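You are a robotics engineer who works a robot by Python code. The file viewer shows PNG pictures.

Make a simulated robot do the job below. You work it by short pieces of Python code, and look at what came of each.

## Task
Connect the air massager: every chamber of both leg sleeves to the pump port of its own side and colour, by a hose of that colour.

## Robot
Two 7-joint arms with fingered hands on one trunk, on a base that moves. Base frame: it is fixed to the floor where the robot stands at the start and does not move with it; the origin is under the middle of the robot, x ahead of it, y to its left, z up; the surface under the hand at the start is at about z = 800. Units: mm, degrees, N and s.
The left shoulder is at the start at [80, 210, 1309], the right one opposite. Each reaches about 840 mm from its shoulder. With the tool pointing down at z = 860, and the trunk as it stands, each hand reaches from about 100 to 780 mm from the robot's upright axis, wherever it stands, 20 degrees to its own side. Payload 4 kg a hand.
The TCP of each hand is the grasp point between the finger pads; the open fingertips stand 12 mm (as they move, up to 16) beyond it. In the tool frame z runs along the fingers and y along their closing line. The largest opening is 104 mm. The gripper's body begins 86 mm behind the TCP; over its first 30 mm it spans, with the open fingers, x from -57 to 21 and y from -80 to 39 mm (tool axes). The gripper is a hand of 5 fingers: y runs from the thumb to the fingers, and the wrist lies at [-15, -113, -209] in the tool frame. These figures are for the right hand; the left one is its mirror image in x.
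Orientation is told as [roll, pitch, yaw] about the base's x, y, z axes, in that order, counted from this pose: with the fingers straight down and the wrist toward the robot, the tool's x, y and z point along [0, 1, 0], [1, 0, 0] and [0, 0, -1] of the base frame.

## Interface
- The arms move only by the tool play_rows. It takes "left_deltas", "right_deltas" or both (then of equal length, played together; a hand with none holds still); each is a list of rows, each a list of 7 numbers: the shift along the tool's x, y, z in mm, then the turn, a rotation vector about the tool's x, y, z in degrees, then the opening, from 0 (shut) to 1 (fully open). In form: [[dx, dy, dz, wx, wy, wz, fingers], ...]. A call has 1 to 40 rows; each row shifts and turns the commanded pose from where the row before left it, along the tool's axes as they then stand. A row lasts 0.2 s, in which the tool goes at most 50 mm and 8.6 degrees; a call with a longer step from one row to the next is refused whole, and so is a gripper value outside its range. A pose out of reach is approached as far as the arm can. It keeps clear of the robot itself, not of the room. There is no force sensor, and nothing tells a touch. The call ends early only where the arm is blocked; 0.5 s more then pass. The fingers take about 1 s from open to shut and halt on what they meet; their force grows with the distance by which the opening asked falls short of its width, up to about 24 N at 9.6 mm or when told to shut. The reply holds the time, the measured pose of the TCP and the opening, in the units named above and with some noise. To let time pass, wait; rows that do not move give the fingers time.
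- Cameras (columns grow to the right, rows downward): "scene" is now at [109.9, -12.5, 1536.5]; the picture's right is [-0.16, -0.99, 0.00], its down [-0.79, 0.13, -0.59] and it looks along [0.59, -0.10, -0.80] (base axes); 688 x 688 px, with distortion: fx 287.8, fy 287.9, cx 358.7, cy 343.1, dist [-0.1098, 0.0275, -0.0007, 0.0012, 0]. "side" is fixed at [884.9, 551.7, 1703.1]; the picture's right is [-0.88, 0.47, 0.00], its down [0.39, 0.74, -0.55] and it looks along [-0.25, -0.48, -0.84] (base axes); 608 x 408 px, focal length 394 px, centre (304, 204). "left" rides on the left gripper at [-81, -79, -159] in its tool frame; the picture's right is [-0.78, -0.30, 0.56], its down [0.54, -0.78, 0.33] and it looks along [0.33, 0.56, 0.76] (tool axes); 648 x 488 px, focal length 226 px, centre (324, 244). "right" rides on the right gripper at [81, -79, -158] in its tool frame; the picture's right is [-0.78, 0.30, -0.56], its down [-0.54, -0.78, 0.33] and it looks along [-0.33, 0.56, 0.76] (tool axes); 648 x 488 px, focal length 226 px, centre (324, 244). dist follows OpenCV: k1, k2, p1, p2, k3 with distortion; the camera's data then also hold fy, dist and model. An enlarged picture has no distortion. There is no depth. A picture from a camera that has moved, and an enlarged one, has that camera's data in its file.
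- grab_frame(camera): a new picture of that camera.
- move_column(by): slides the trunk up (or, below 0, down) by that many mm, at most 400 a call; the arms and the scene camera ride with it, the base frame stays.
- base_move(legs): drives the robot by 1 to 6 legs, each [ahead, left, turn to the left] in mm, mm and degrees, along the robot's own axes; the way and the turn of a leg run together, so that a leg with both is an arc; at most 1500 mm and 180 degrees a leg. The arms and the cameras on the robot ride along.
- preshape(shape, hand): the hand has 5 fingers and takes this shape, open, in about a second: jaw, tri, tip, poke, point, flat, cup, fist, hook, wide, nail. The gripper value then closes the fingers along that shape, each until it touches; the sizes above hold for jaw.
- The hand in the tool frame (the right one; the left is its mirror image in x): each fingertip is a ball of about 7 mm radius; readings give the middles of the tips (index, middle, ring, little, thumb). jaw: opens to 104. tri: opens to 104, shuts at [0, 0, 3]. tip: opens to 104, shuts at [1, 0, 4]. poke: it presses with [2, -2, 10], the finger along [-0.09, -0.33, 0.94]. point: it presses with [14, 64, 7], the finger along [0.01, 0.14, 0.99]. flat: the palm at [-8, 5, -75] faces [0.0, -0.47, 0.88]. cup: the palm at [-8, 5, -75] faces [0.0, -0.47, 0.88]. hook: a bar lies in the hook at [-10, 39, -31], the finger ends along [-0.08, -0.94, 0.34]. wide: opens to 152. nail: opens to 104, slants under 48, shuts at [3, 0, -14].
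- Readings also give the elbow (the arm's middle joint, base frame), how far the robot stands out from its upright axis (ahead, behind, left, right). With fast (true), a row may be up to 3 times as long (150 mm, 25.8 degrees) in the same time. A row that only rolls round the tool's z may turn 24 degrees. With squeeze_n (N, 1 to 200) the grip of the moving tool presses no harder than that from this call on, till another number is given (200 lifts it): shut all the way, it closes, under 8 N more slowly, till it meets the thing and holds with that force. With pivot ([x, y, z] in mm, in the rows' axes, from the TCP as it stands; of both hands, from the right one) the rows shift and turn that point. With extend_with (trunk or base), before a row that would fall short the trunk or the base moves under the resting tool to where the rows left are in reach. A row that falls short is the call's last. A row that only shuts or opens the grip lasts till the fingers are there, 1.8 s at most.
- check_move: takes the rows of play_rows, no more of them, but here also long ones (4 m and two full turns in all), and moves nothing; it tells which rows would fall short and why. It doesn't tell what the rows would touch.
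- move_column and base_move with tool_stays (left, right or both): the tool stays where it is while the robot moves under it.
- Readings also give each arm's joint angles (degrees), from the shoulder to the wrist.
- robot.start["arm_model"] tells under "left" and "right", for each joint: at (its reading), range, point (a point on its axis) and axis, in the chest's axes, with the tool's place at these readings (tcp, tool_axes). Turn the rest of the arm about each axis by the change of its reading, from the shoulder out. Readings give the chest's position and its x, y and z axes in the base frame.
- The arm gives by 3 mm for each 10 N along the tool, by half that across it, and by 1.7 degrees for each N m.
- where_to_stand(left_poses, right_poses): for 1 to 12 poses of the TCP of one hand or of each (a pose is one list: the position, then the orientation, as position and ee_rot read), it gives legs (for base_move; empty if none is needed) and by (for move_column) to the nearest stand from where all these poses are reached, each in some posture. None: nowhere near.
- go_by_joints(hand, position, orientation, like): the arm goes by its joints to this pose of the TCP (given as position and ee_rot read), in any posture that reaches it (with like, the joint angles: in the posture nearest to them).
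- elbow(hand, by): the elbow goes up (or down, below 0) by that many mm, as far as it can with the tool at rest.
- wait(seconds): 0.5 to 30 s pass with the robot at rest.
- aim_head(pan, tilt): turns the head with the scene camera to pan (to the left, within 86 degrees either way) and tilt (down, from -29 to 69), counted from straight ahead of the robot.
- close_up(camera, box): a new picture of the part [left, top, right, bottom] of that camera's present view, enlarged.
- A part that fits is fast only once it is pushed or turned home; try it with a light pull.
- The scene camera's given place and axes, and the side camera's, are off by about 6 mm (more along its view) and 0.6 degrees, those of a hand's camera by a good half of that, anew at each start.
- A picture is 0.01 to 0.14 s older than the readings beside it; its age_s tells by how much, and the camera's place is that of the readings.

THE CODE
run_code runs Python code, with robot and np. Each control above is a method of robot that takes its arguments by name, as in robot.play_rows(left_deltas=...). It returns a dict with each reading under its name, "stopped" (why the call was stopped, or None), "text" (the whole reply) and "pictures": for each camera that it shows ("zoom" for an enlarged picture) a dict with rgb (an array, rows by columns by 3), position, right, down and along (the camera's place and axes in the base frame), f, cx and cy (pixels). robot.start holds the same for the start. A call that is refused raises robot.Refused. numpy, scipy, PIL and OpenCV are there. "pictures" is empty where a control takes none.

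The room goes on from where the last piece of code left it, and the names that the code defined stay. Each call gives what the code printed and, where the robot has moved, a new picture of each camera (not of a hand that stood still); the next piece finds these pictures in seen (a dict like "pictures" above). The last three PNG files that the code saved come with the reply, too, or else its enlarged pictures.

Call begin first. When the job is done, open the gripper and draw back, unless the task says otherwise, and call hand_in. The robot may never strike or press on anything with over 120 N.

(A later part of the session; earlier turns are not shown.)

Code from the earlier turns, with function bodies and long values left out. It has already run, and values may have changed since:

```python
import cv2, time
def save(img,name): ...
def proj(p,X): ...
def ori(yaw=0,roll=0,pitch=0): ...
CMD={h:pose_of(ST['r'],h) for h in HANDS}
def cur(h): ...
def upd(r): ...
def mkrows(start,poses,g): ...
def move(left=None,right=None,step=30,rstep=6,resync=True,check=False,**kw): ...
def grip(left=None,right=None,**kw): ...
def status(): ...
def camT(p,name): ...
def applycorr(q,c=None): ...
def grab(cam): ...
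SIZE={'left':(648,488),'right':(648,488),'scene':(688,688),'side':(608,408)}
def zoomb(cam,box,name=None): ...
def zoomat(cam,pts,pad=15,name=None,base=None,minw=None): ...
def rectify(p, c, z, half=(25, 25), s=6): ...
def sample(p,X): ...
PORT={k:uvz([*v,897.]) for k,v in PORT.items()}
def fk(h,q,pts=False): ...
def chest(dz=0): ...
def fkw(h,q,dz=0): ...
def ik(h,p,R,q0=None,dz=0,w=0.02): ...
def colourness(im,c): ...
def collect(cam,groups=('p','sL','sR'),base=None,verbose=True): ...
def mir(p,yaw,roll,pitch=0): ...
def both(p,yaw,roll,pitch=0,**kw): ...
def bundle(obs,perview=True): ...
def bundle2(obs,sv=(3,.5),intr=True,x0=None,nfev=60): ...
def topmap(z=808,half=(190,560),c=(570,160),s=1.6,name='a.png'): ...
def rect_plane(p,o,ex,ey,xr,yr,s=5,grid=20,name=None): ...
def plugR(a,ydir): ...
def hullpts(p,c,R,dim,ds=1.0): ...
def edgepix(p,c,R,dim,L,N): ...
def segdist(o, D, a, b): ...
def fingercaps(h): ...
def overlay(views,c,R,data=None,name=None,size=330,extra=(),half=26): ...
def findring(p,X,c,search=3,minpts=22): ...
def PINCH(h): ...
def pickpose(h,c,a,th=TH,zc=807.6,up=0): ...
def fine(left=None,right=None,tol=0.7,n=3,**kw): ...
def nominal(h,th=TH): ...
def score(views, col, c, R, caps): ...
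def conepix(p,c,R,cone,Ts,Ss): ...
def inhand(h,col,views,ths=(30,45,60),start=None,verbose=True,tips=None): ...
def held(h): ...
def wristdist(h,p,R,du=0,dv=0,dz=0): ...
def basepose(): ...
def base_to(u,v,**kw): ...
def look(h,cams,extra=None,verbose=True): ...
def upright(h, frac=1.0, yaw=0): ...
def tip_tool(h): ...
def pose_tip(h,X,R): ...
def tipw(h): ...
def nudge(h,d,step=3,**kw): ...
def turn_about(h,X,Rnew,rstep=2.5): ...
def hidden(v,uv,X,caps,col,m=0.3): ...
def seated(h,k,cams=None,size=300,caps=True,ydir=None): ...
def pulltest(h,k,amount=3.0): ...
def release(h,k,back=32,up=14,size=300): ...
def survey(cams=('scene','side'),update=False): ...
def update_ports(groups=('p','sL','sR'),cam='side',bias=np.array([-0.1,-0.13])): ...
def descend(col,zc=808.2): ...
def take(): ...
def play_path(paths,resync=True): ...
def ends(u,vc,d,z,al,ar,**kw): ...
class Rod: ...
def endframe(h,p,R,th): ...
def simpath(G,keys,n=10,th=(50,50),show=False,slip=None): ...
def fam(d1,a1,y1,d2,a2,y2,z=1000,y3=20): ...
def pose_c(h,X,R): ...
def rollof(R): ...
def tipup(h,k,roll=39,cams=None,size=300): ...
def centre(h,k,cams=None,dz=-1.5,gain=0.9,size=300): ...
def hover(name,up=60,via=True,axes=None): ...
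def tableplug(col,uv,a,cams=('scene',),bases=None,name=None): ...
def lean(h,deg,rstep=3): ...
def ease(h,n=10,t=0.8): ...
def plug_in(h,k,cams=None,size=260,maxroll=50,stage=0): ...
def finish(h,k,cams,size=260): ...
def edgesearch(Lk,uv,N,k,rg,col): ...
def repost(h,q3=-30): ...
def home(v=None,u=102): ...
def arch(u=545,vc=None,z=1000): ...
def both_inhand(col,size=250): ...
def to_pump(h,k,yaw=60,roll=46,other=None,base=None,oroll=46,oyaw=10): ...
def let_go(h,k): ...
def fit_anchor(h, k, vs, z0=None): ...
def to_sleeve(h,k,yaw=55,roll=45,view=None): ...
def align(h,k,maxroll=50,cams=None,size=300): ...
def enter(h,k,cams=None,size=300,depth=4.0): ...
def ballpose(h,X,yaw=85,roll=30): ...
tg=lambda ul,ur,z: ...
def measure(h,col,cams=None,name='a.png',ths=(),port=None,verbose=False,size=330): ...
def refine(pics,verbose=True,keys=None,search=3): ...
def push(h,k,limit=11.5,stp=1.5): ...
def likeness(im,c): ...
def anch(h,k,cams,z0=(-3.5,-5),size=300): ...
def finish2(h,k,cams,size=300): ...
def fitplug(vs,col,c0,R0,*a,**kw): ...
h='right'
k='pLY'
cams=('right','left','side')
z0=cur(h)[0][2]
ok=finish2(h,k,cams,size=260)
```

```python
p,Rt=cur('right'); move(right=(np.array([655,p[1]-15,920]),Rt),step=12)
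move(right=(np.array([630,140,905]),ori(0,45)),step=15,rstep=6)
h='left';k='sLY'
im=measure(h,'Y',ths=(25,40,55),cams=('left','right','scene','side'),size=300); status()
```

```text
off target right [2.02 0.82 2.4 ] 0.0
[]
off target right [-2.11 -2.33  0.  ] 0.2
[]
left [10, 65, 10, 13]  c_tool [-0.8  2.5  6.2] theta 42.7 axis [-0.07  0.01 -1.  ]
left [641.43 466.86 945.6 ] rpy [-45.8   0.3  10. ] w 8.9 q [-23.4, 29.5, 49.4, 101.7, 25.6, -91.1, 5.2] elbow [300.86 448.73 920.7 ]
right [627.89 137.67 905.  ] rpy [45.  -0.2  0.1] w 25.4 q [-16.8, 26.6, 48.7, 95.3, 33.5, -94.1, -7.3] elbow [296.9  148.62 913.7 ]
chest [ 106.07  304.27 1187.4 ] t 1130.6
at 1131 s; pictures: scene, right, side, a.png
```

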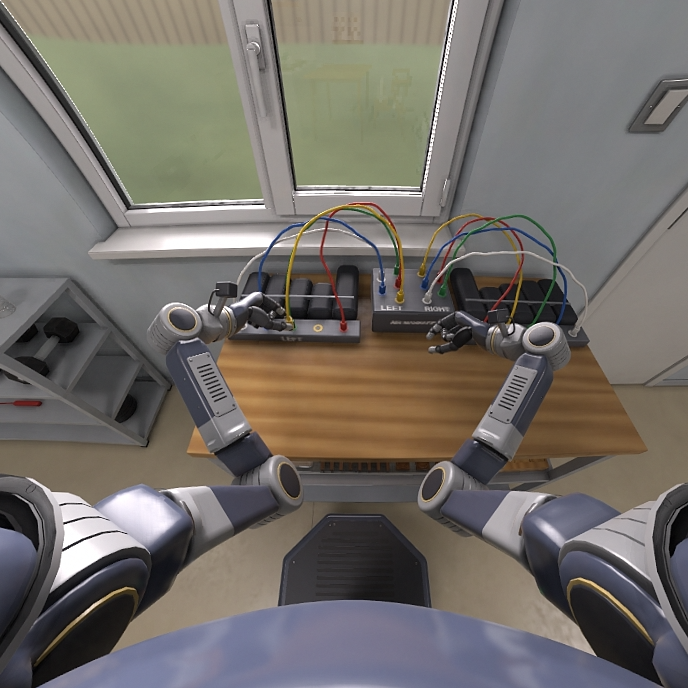

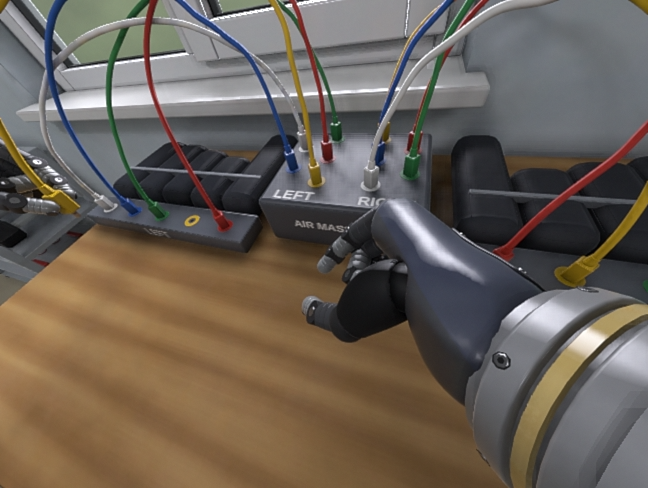

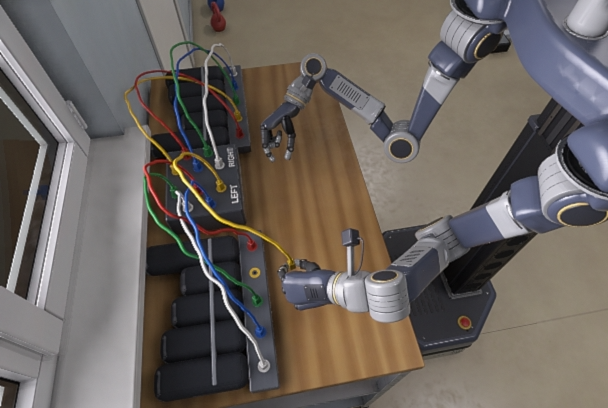

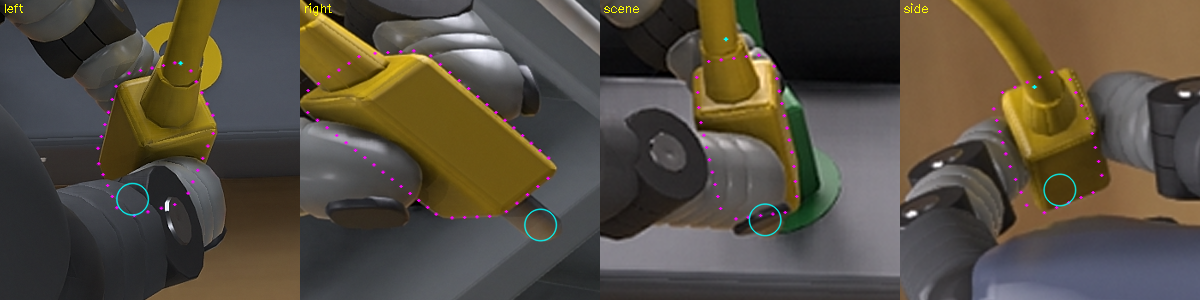

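```python
move(right=(np.array([640,165,900]),ori(0,45)),step=15)
update_ports(('sL',))
move(left=(np.array([650,PORT[k][1]+10,920]),ori(58,-45)),step=14,rstep=5)
move(left=(PORT[k]+[-8,0,60],ori(58,-45)),step=12,rstep=4)
im=measure(h,'Y',port=k,ths=(20,35,50),size=300); status()
```

```text
off target right [1.53 2.86 0.7 ] 0.4
[]
sL 4 shift [-1.07 -0.26  0.23] res 0.06
off target left [-4.05  0.3  -1.  ] 0.4
[]
left [7, 28, 8, 3]  c_tool [1.7 1.6 6. ] theta 43.6 axis [-0.06 -0.03 -1.  ] tip-port [-4.8 -1.6 30.8] cmd-cur [0. 0. 0.]
left [721.95 418.37 889.2 ] rpy [-44.5   0.   58. ] w 8.2 q [-54.1, 28.1, 49.0, 90.4, -37.8, -54.9, 77.0] elbow [249.19 402.92 919.7 ]
right [640.44 166.66 900.8 ] rpy [45.   0.4 -0.1] w 25.4 q [-20.5, 26.5, 47.1, 93.9, 31.7, -89.5, -4.3] elbow [294.62 152.09 912.9 ]
chest [ 106.06  303.95 1187.4 ] t 1137.8
at 1138 s; pictures: scene, right, left, side, a.png
```

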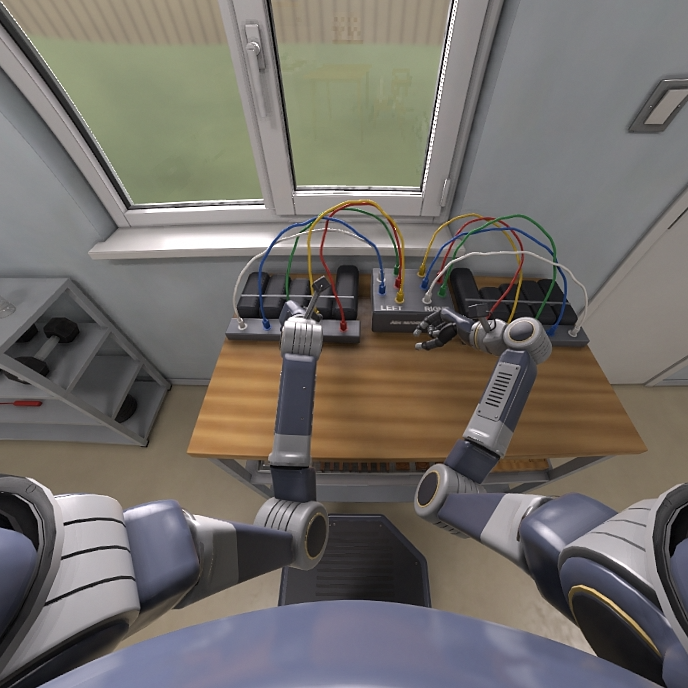

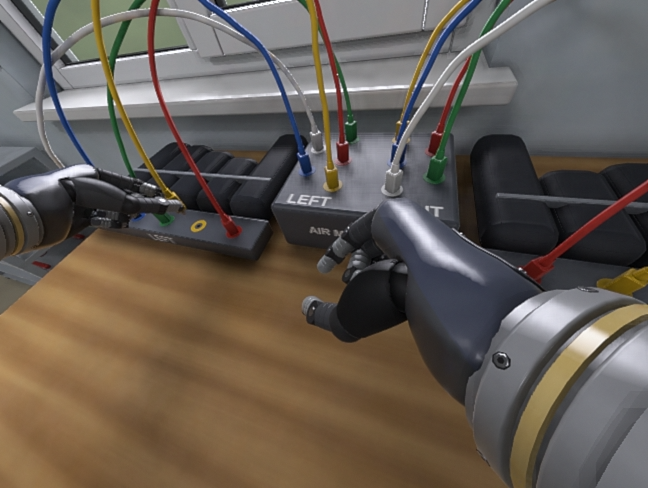

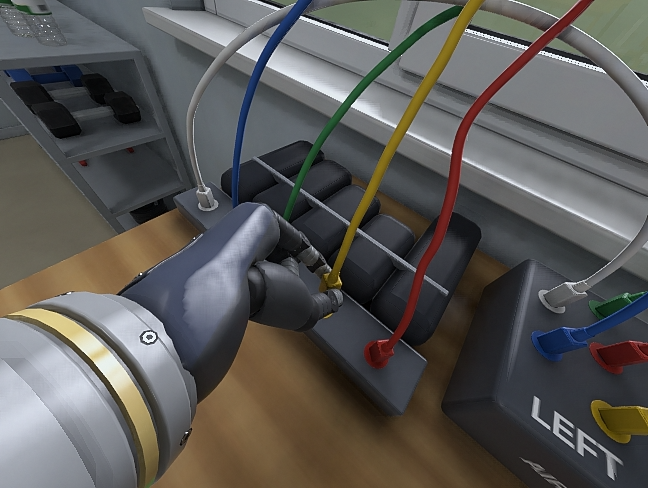

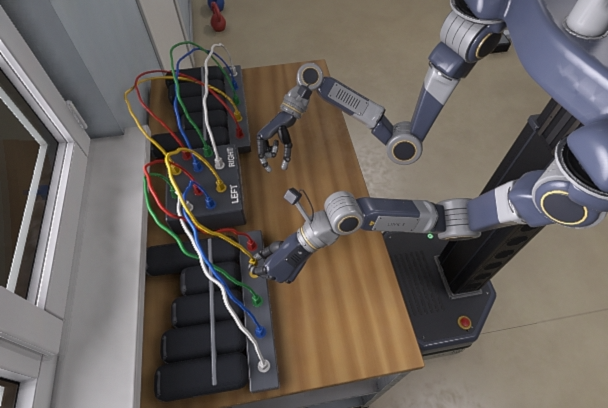

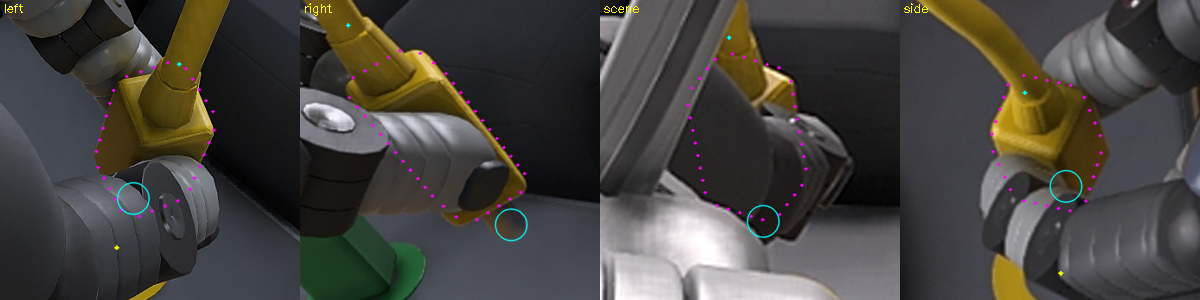

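```python
cams=('left','right','side')
im=align(h,k,50,cams,440); save(im[440:],'a.png')
```

```text
hand [-46.38  -3.51  58.06]
left [7, 29, 6]  c_tool [1.2 2.4 7.3] theta 43.3 axis [ 0.04  0.07 -1.  ] tip-port [ 2.   1.3 10. ] cmd-cur [0. 0. 0.]
left [11, 32, 3]  c_tool [0.8 2.1 5.8] theta 42.0 axis [-0.02  0.01 -1.  ] tip-port [-0.8 -0.1  3.3] cmd-cur [-1.1 -0.8  0.8]
at 1142 s; pictures: scene, left, side, a.png
```

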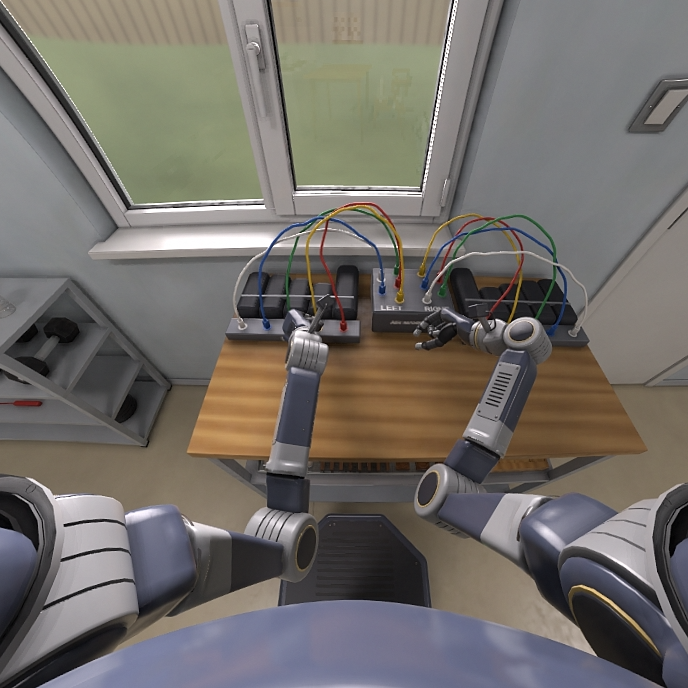

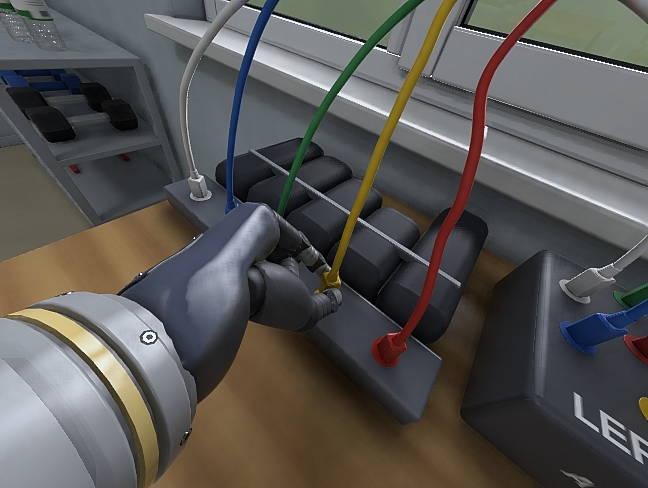

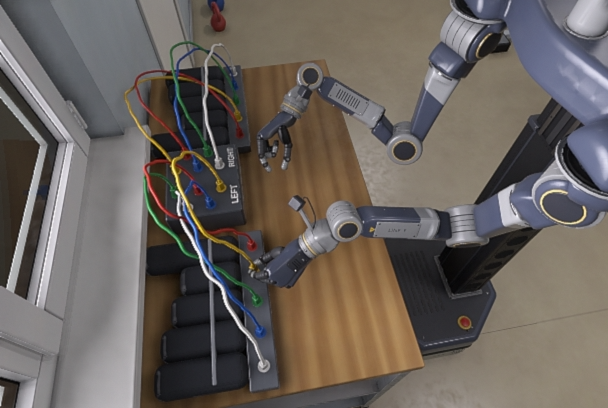

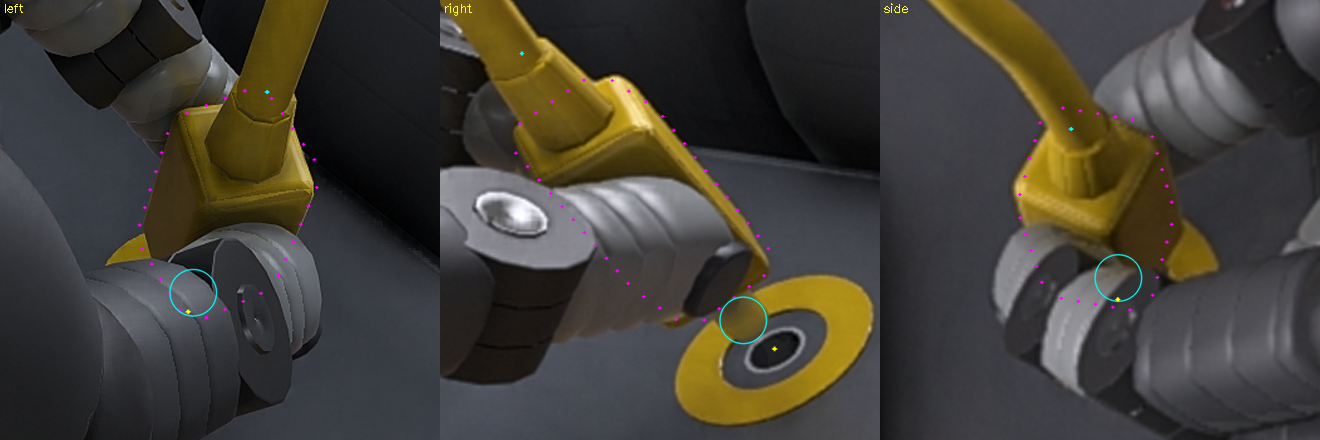

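```python
nudge(h,[0.7,-0.2,0],step=1)
im=enter(h,k,cams,400,depth=6.0); im2=anch(h,k,cams,size=400); save(np.concatenate([im,im2],0),'a.png')
```

```text
anchored [('left', 11, 11), ('right', 12, 18), ('side', 1, 3)] tip-port [-0.14  0.03 -4.52] axis [-0.05  0.01 -1.  ]
left [14, 15, 3] (anchored) c_tool [0.3 2.3 6. ] theta 40.3 axis [-0.05  0.01 -1.  ] tip-port [-0.1  0.  -4.5] cmd-cur [-0.8 -1.2 -4. ]
anchored [('left', 11, 11), ('right', 11, 17), ('side', 3, 4)] tip-port [-0.16  0.07 -4.27] axis [-0.05  0.01 -1.  ]
cmd-cur [-0.78 -1.2  -4.03]
at 1146 s; pictures: scene, left, side, a.png
```

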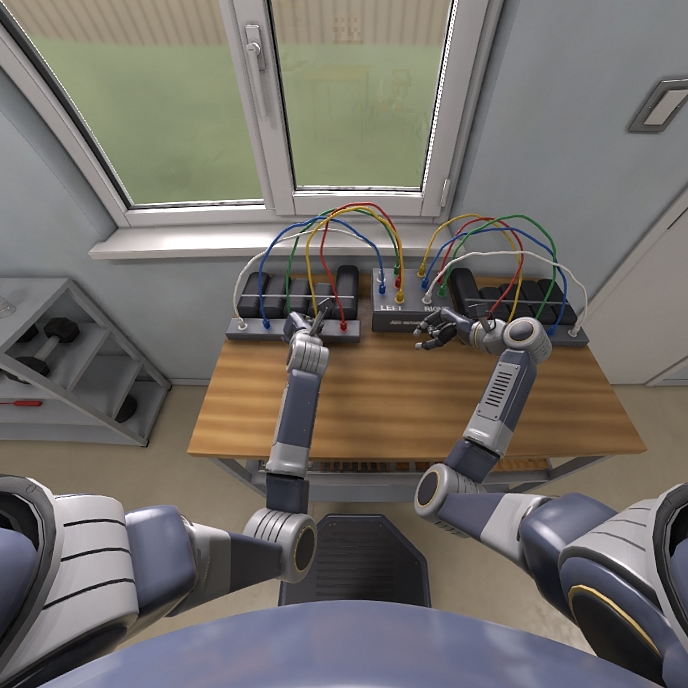

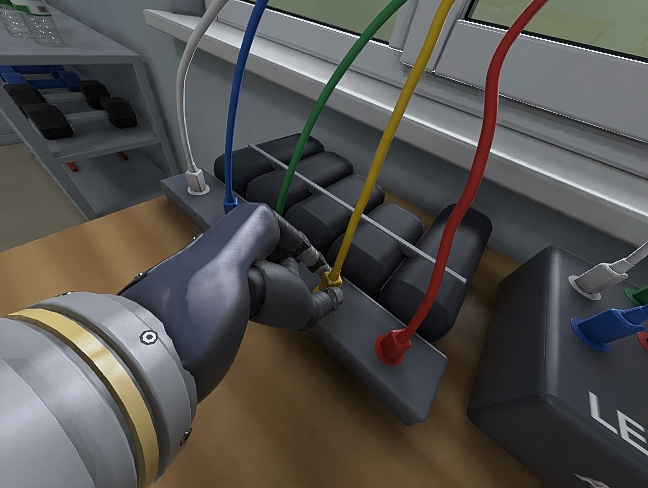

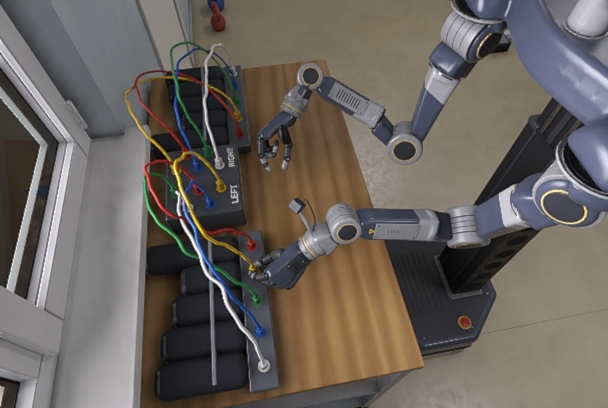

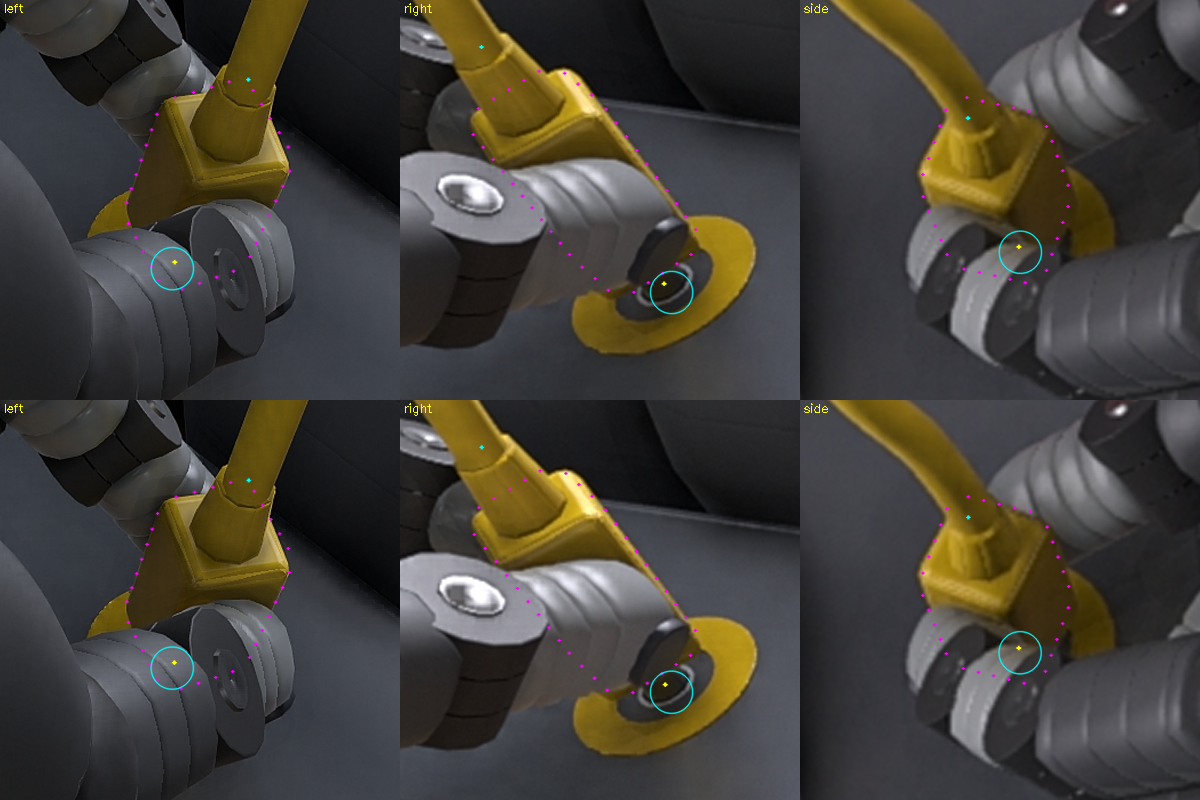

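```python
c,R=held(h); off=PORT[k]-c; off[2]=0; nudge(h,off*.8,step=1)
ok=finish2(h,k,cams,size=260); print(ok)
if ok: let_go(h,k)
```

```text
anchored [('left', 9, 10), ('right', 11, 14), ('side', 2, 2)] tip-port [-0.15  0.07 -4.87] axis [-0.05  0.03 -1.  ]
cmd-cur [-2.61 -0.85 -4.27]
need 4.2 e0 -3.4 [(0.2, -4.7), (0.4, -6.0), (0.7, -7.2), (2.2, -7.2), (5.1, -5.8), (5.1, -7.3), (5.3, -8.6), (5.5, -9.9), (6.6, -10.3), (6.9, -11.5), (7.0, -12.9)]
sLY [('left', 7, 8), ('right', 11, 14), ('side', 0, 0)] tip-port [  0.75   0.22 -10.18] tilt 0.2 cur z 845.4 cmd-cur [ -1.12  -0.7  -12.87]
True
pull: hand rose 2.6 cmd-cur [-1.13 -0.54  1.9 ]
sLY [('right', 25, 31), ('scene', 4, 4), ('side', 3, 3)] tip-port [ -0.64   0.17 -10.48] tilt 1.3 cur z 862.6 cmd-cur [0. 0. 0.]
at 1158 s; pictures: scene, left, side, a.png
```

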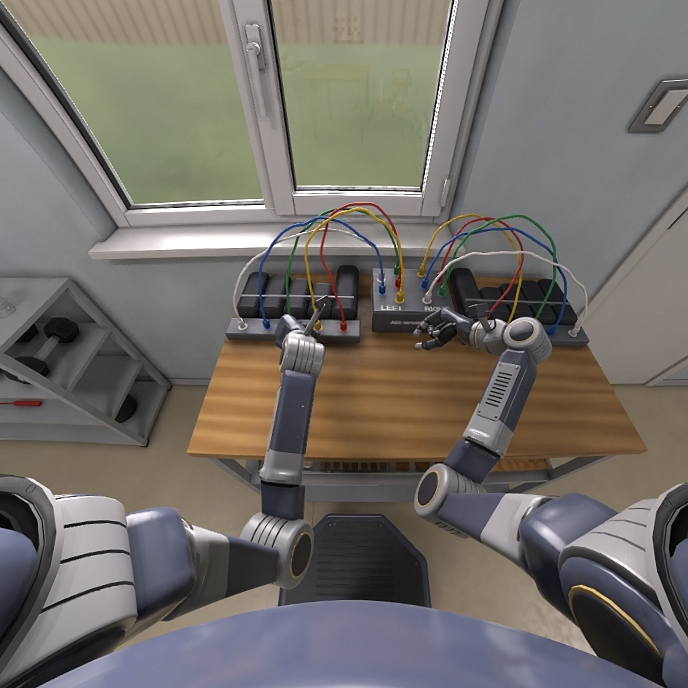

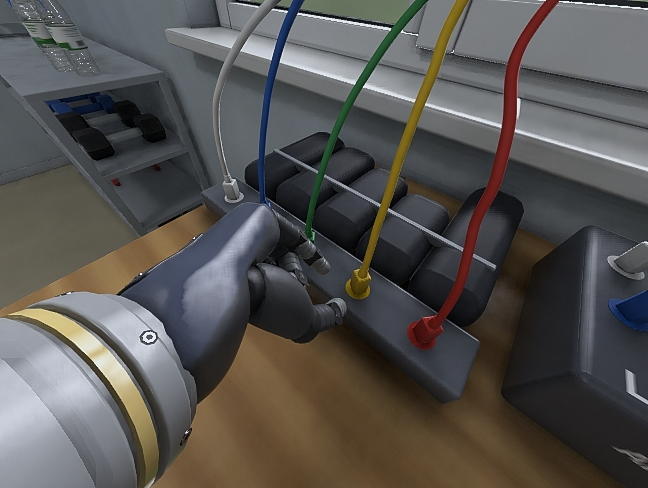

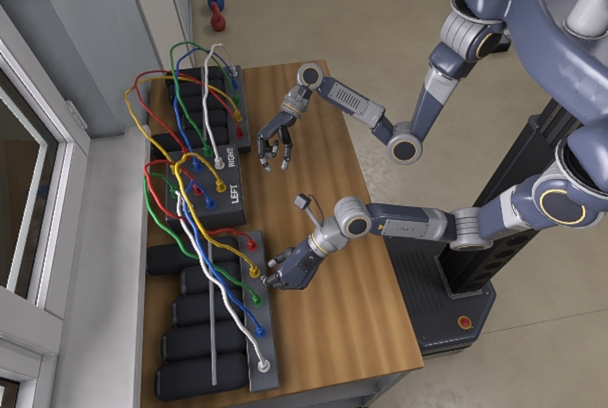

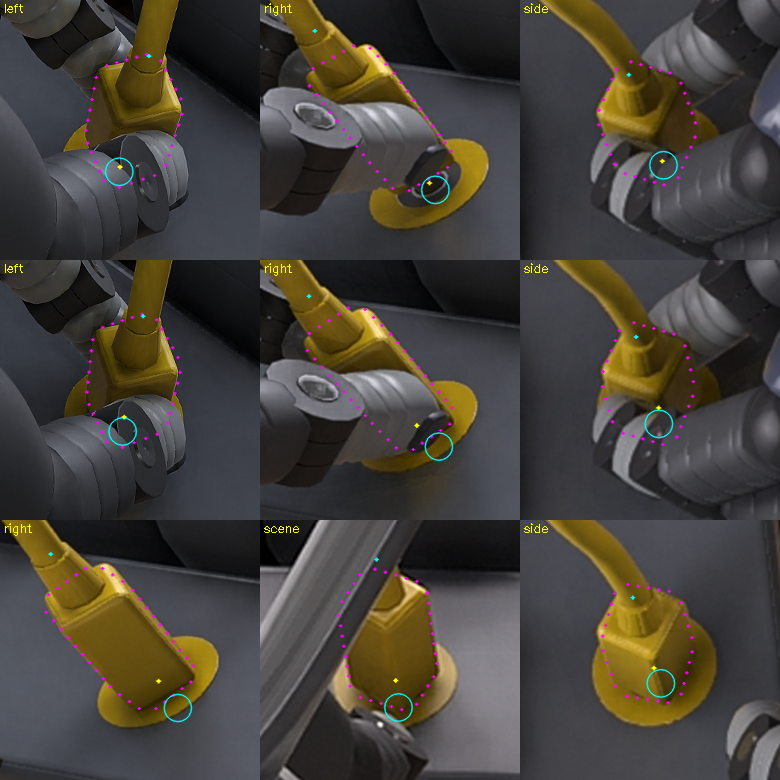

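```python
home(None)
def edgeon(cam,k,b=None,S=5.0,half=(24,26)):
    X=PORT[k]+[0,0,17]; z=zoomat(cam,X,base=b,minw=SIZE[cam][0]/6); a=X-z['position']; a/=np.linalg.norm(a)
    r=np.cross(a,[0,0,1.]); r/=np.linalg.norm(r); d=np.cross(a,r)
    xs=np.arange(-half[0]*S,half[0]*S)/S; ys=np.arange(-half[1]*S,half[1]*S)/S; G=X+xs[None,:,None]*r+ys[:,None,None]*d
    uv=proj(z,G.reshape(-1,3)).reshape(len(ys),len(xs),2).astype(np.float32)
    im=cv2.remap(z['rgb'],uv[...,0],uv[...,1],cv2.INTER_CUBIC); im=(255*(im/255.)**0.7).astype(np.uint8); cv2.putText(im,k,(4,16),0,.55,(255,255,0),1); return im
def az(cam,k,b):
    d=PORT[k]-b['position']; return np.degrees(np.arctan2(d[1],d[0])).round(), np.degrees(np.arctan2(-d[2],np.linalg.norm(d[:2]))).round()
move(left=(np.array([560,560,920]),ori(0,30)),step=25,rstep=7); move(left=(np.array([555,500,825]),ori(-15,50)),step=15,rstep=5)
b=grab('left'); print(b['position']); ks=['sLW','sLB','sLG','sLY','sLR']; print([(k,az('left',k,b)) for k in ks])
save(np.concatenate([edgeon('left',k,b) for k in ks],1),'a.png')
```

```text
off target left [ 2.64 -1.68 -0.8 ] 0.0
[]
off target right [-2.36 -0.37 -2.4 ] 0.3
[]
off target left [ 1.22 -2.91 -0.2 ] 0.0
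[]
[431.68 352.32 864.97]
[('sLW', (np.float64(43.0), np.float64(5.0))), ('sLB', (np.float64(35.0), np.float64(5.0))), ('sLG', (np.float64(25.0), np.float64(6.0))), ('sLY', (np.float64(13.0), np.float64(7.0))), ('sLR', (np.float64(-1.0), np.float64(7.0)))]
at 1175 s; pictures: scene, right, left, side, a.png
```

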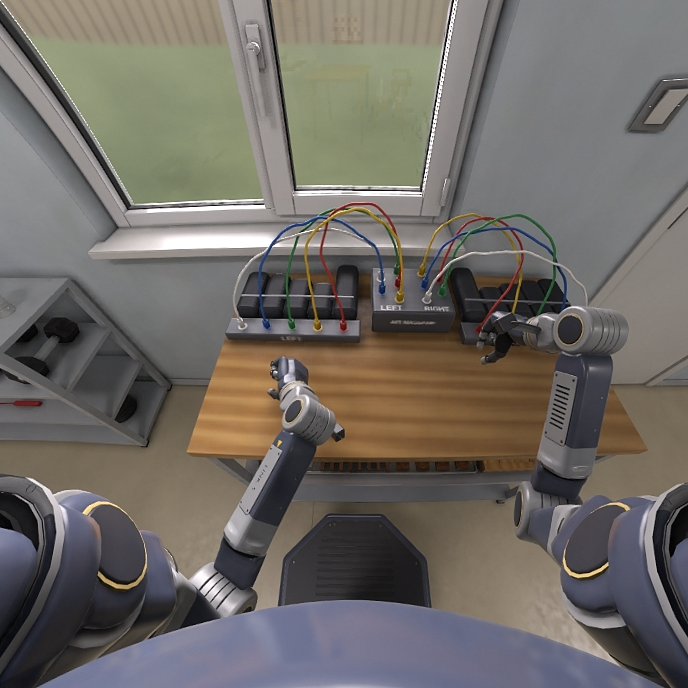

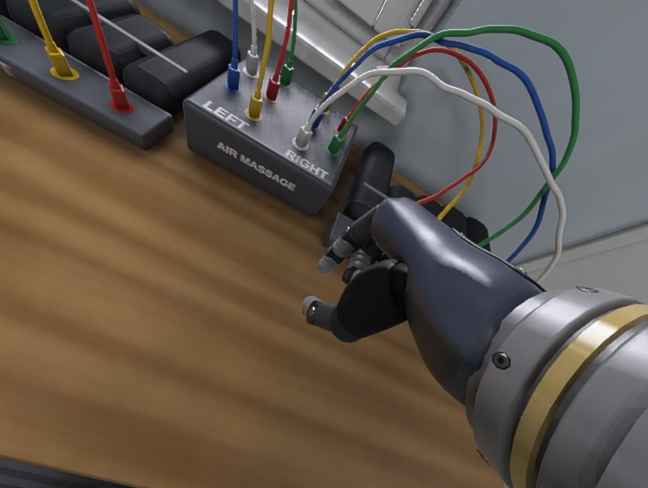

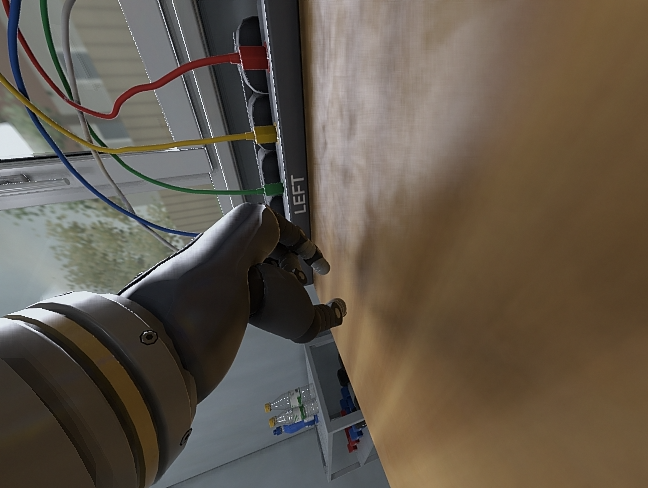

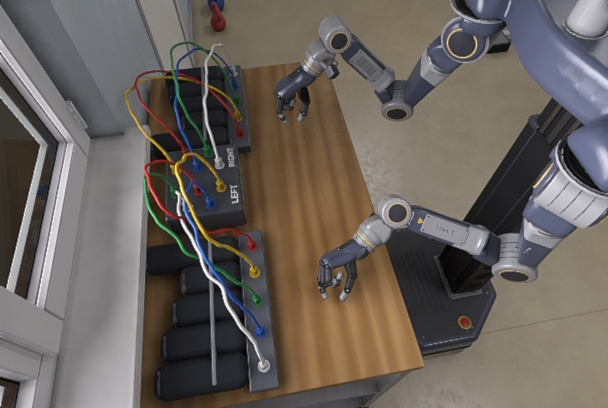

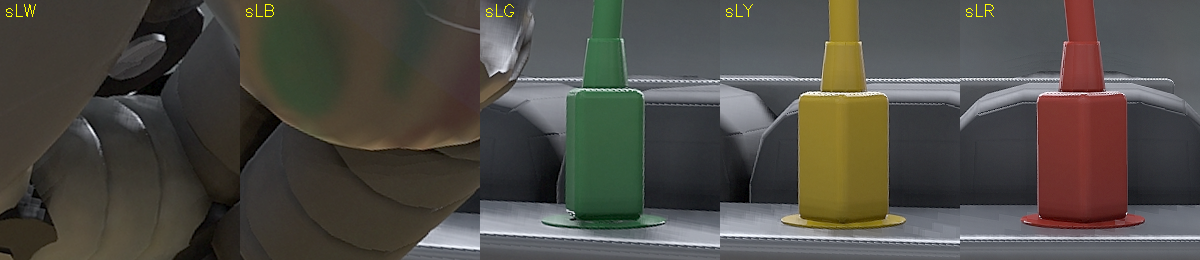

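```python
move(left=(np.array([555,655,825]),ori(-15,50)),step=20,rstep=5)
b=grab('left'); r1=np.concatenate([edgeon('left',k,b) for k in ['sLW','sLB','sLG']],1)
move(left=(np.array([560,560,890]),ori(-15,50)),step=20,rstep=5)
move(right=(np.array([560,20,920]),ori(0,-30)),step=25,rstep=7); move(right=(np.array([590,60,885]),ori(15,-50)),step=15,rstep=5)
b=grab('right'); print(b['position']); ks=[k for k in PORT if k[0]=='p']; print([(k,int(az('right',k,b)[0])) for k in ks])
ims=[edgeon('right',k,b) for k in ['pLW','pLB','pLG','pLR','pLY','pRY','pRB','pRW','pRR','pRG']]
save(np.concatenate([np.pad(r1,((0,0),(0,480),(0,0))),np.concatenate(ims[:5],1),np.concatenate(ims[5:],1)],0),'a.png')
```

```text
off target left [-0.35 -1.63 -2.5 ] 0.2
[]
[465.82 203.95 923.5 ]
[('pLW', 6), ('pLB', 7), ('pLY', -1), ('pLR', -1), ('pLG', -1), ('pRY', -10), ('pRB', -12), ('pRW', -14), ('pRR', -17), ('pRG', -20)]
at 1182 s; pictures: scene, right, left, side, a.png
```

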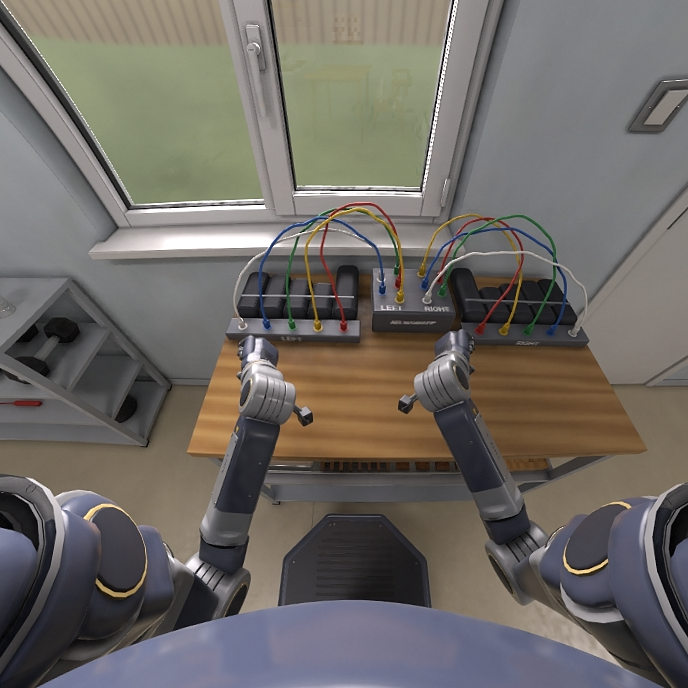

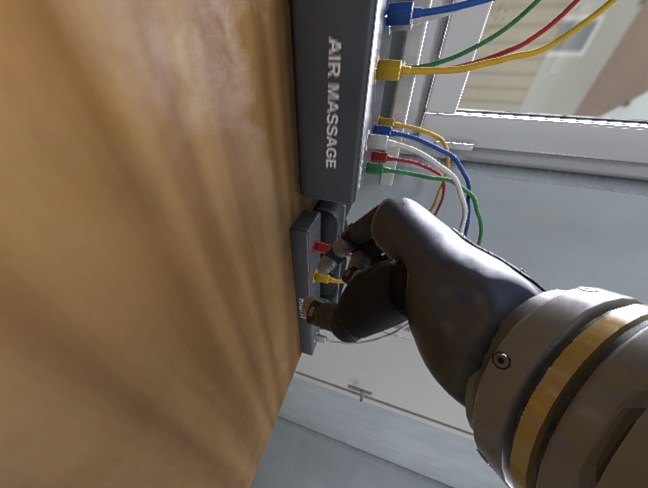

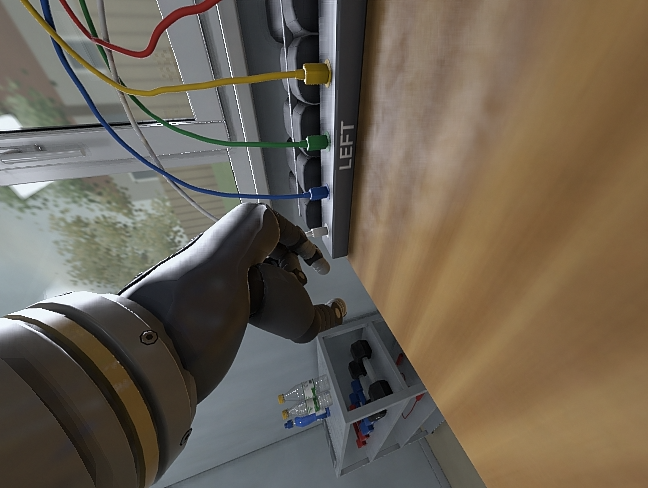

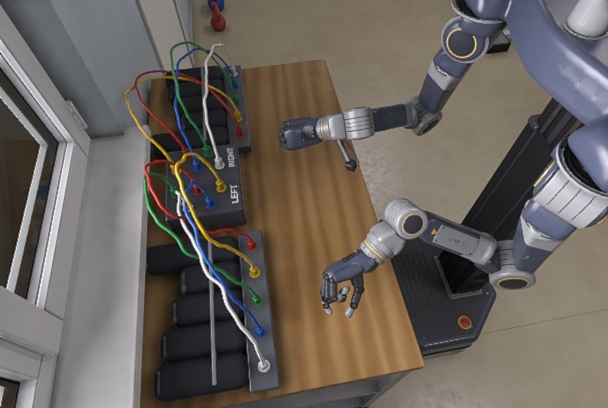

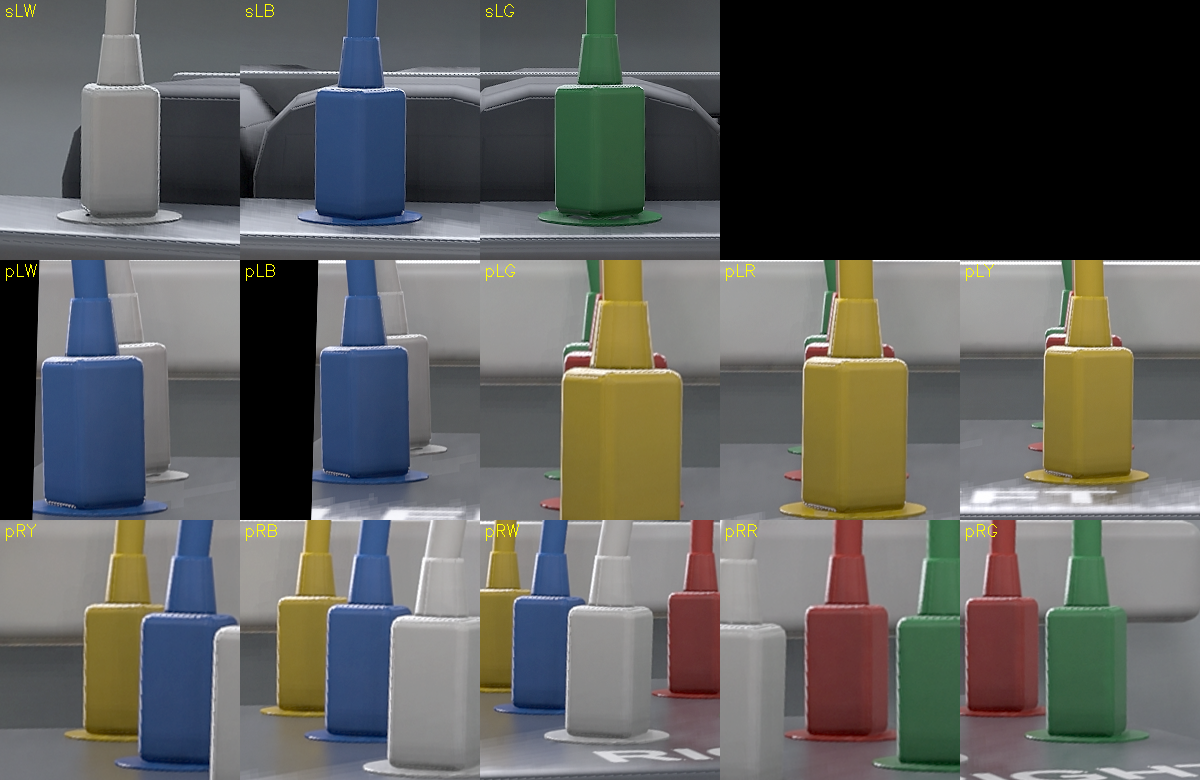

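```python
move(right=(np.array([590,150,885]),ori(15,-50)),step=15,rstep=5)
b=grab('right'); r1=np.concatenate([edgeon('right',k,b) for k in ['pLW','pLB','pLG','pLR','pLY']],1)
move(right=(np.array([555,40,890]),ori(15,-50)),step=20,rstep=5)
base_to(102,30)
move(right=(np.array([555,-175,825]),ori(15,-50)),step=15,rstep=5)
b=grab('right'); ims=[edgeon('right',k,b) for k in ['sRR','sRY','sRG']]
move(right=(np.array([555,-330,825]),ori(15,-50)),step=20,rstep=5)
b=grab('right'); ims+=[edgeon('right',k,b) for k in ['sRB','sRW']]
save(np.concatenate([r1,np.concatenate(ims,1)],0),'a.png')
```

```text
base [101.9  40.   -0.2]
off target right [-0.13  3.78  0.7 ] 0.1
[]
off target right [-1.11 -3.25  2.1 ] 0.2
[]
at 1191 s; pictures: scene, right, left, side, a.png
```

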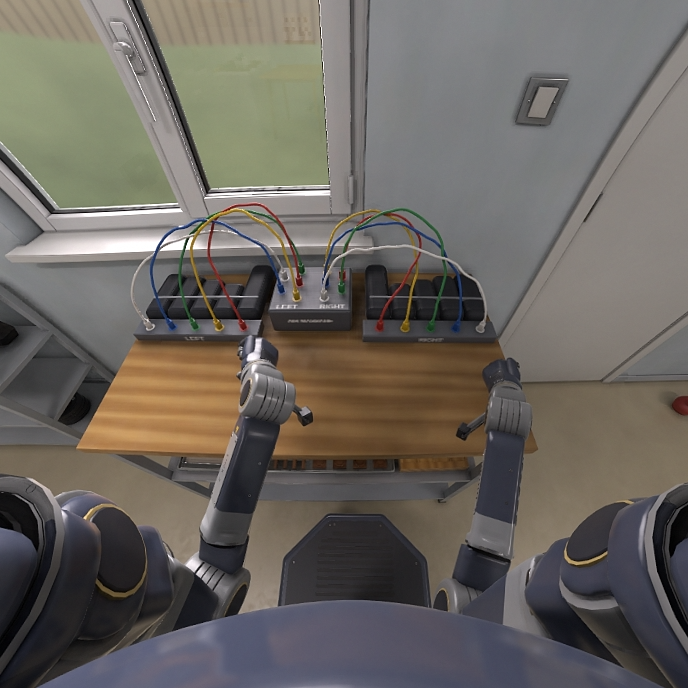

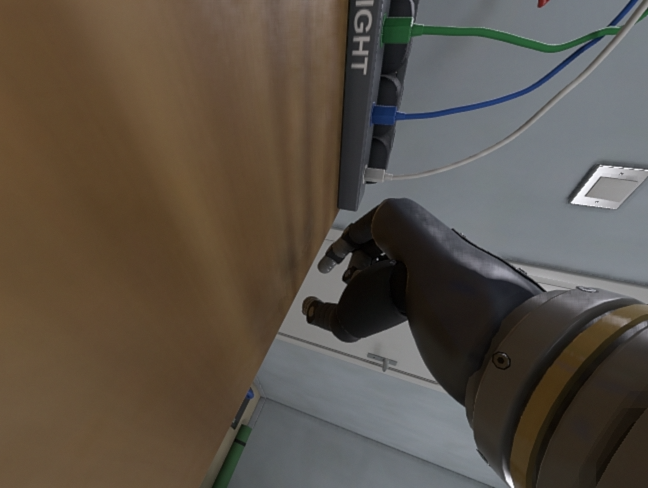

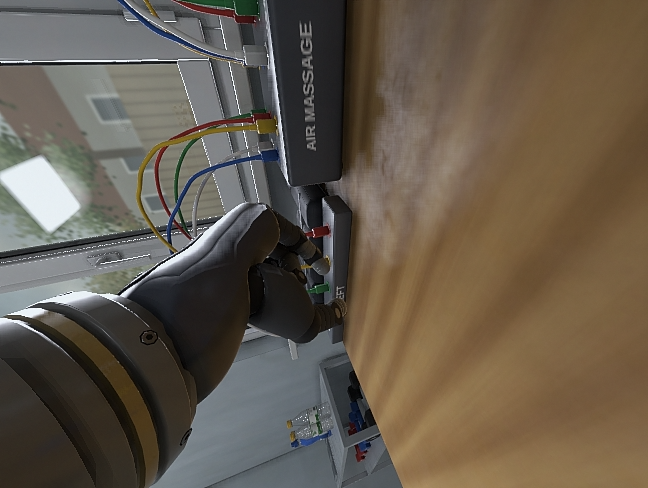

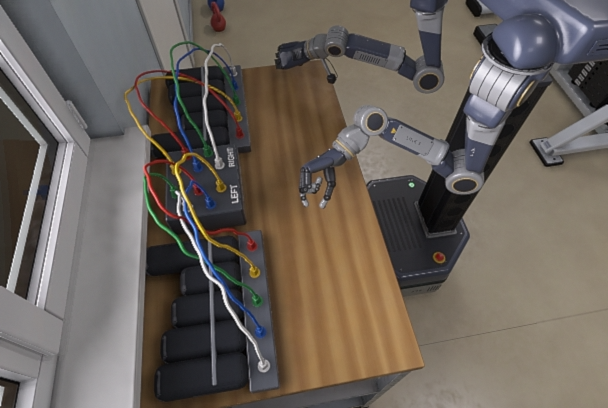

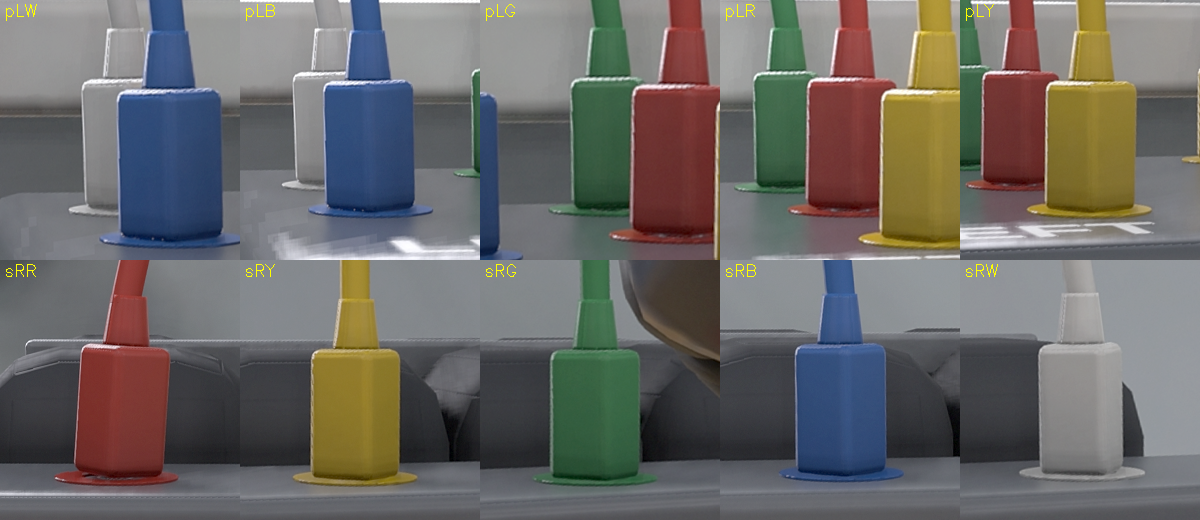

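```python
move(right=(np.array([610,-190,822]),ori(15,-50)),step=20,rstep=5)
b=grab('right'); print(b['position'],az('right','sRR',b))
ims=[edgeon('right',k,b,S=10,half=(24,26)) for k in ['sRR','sRY']]
save(np.concatenate(ims,1),'a.png')
```

```text
off target right [ 3.48  0.19 -4.1 ] 0.2
[]
[491.44 -43.85 854.81] (np.float64(5.0), np.float64(6.0))
at 1193 s; pictures: scene, right, side, a.png
```

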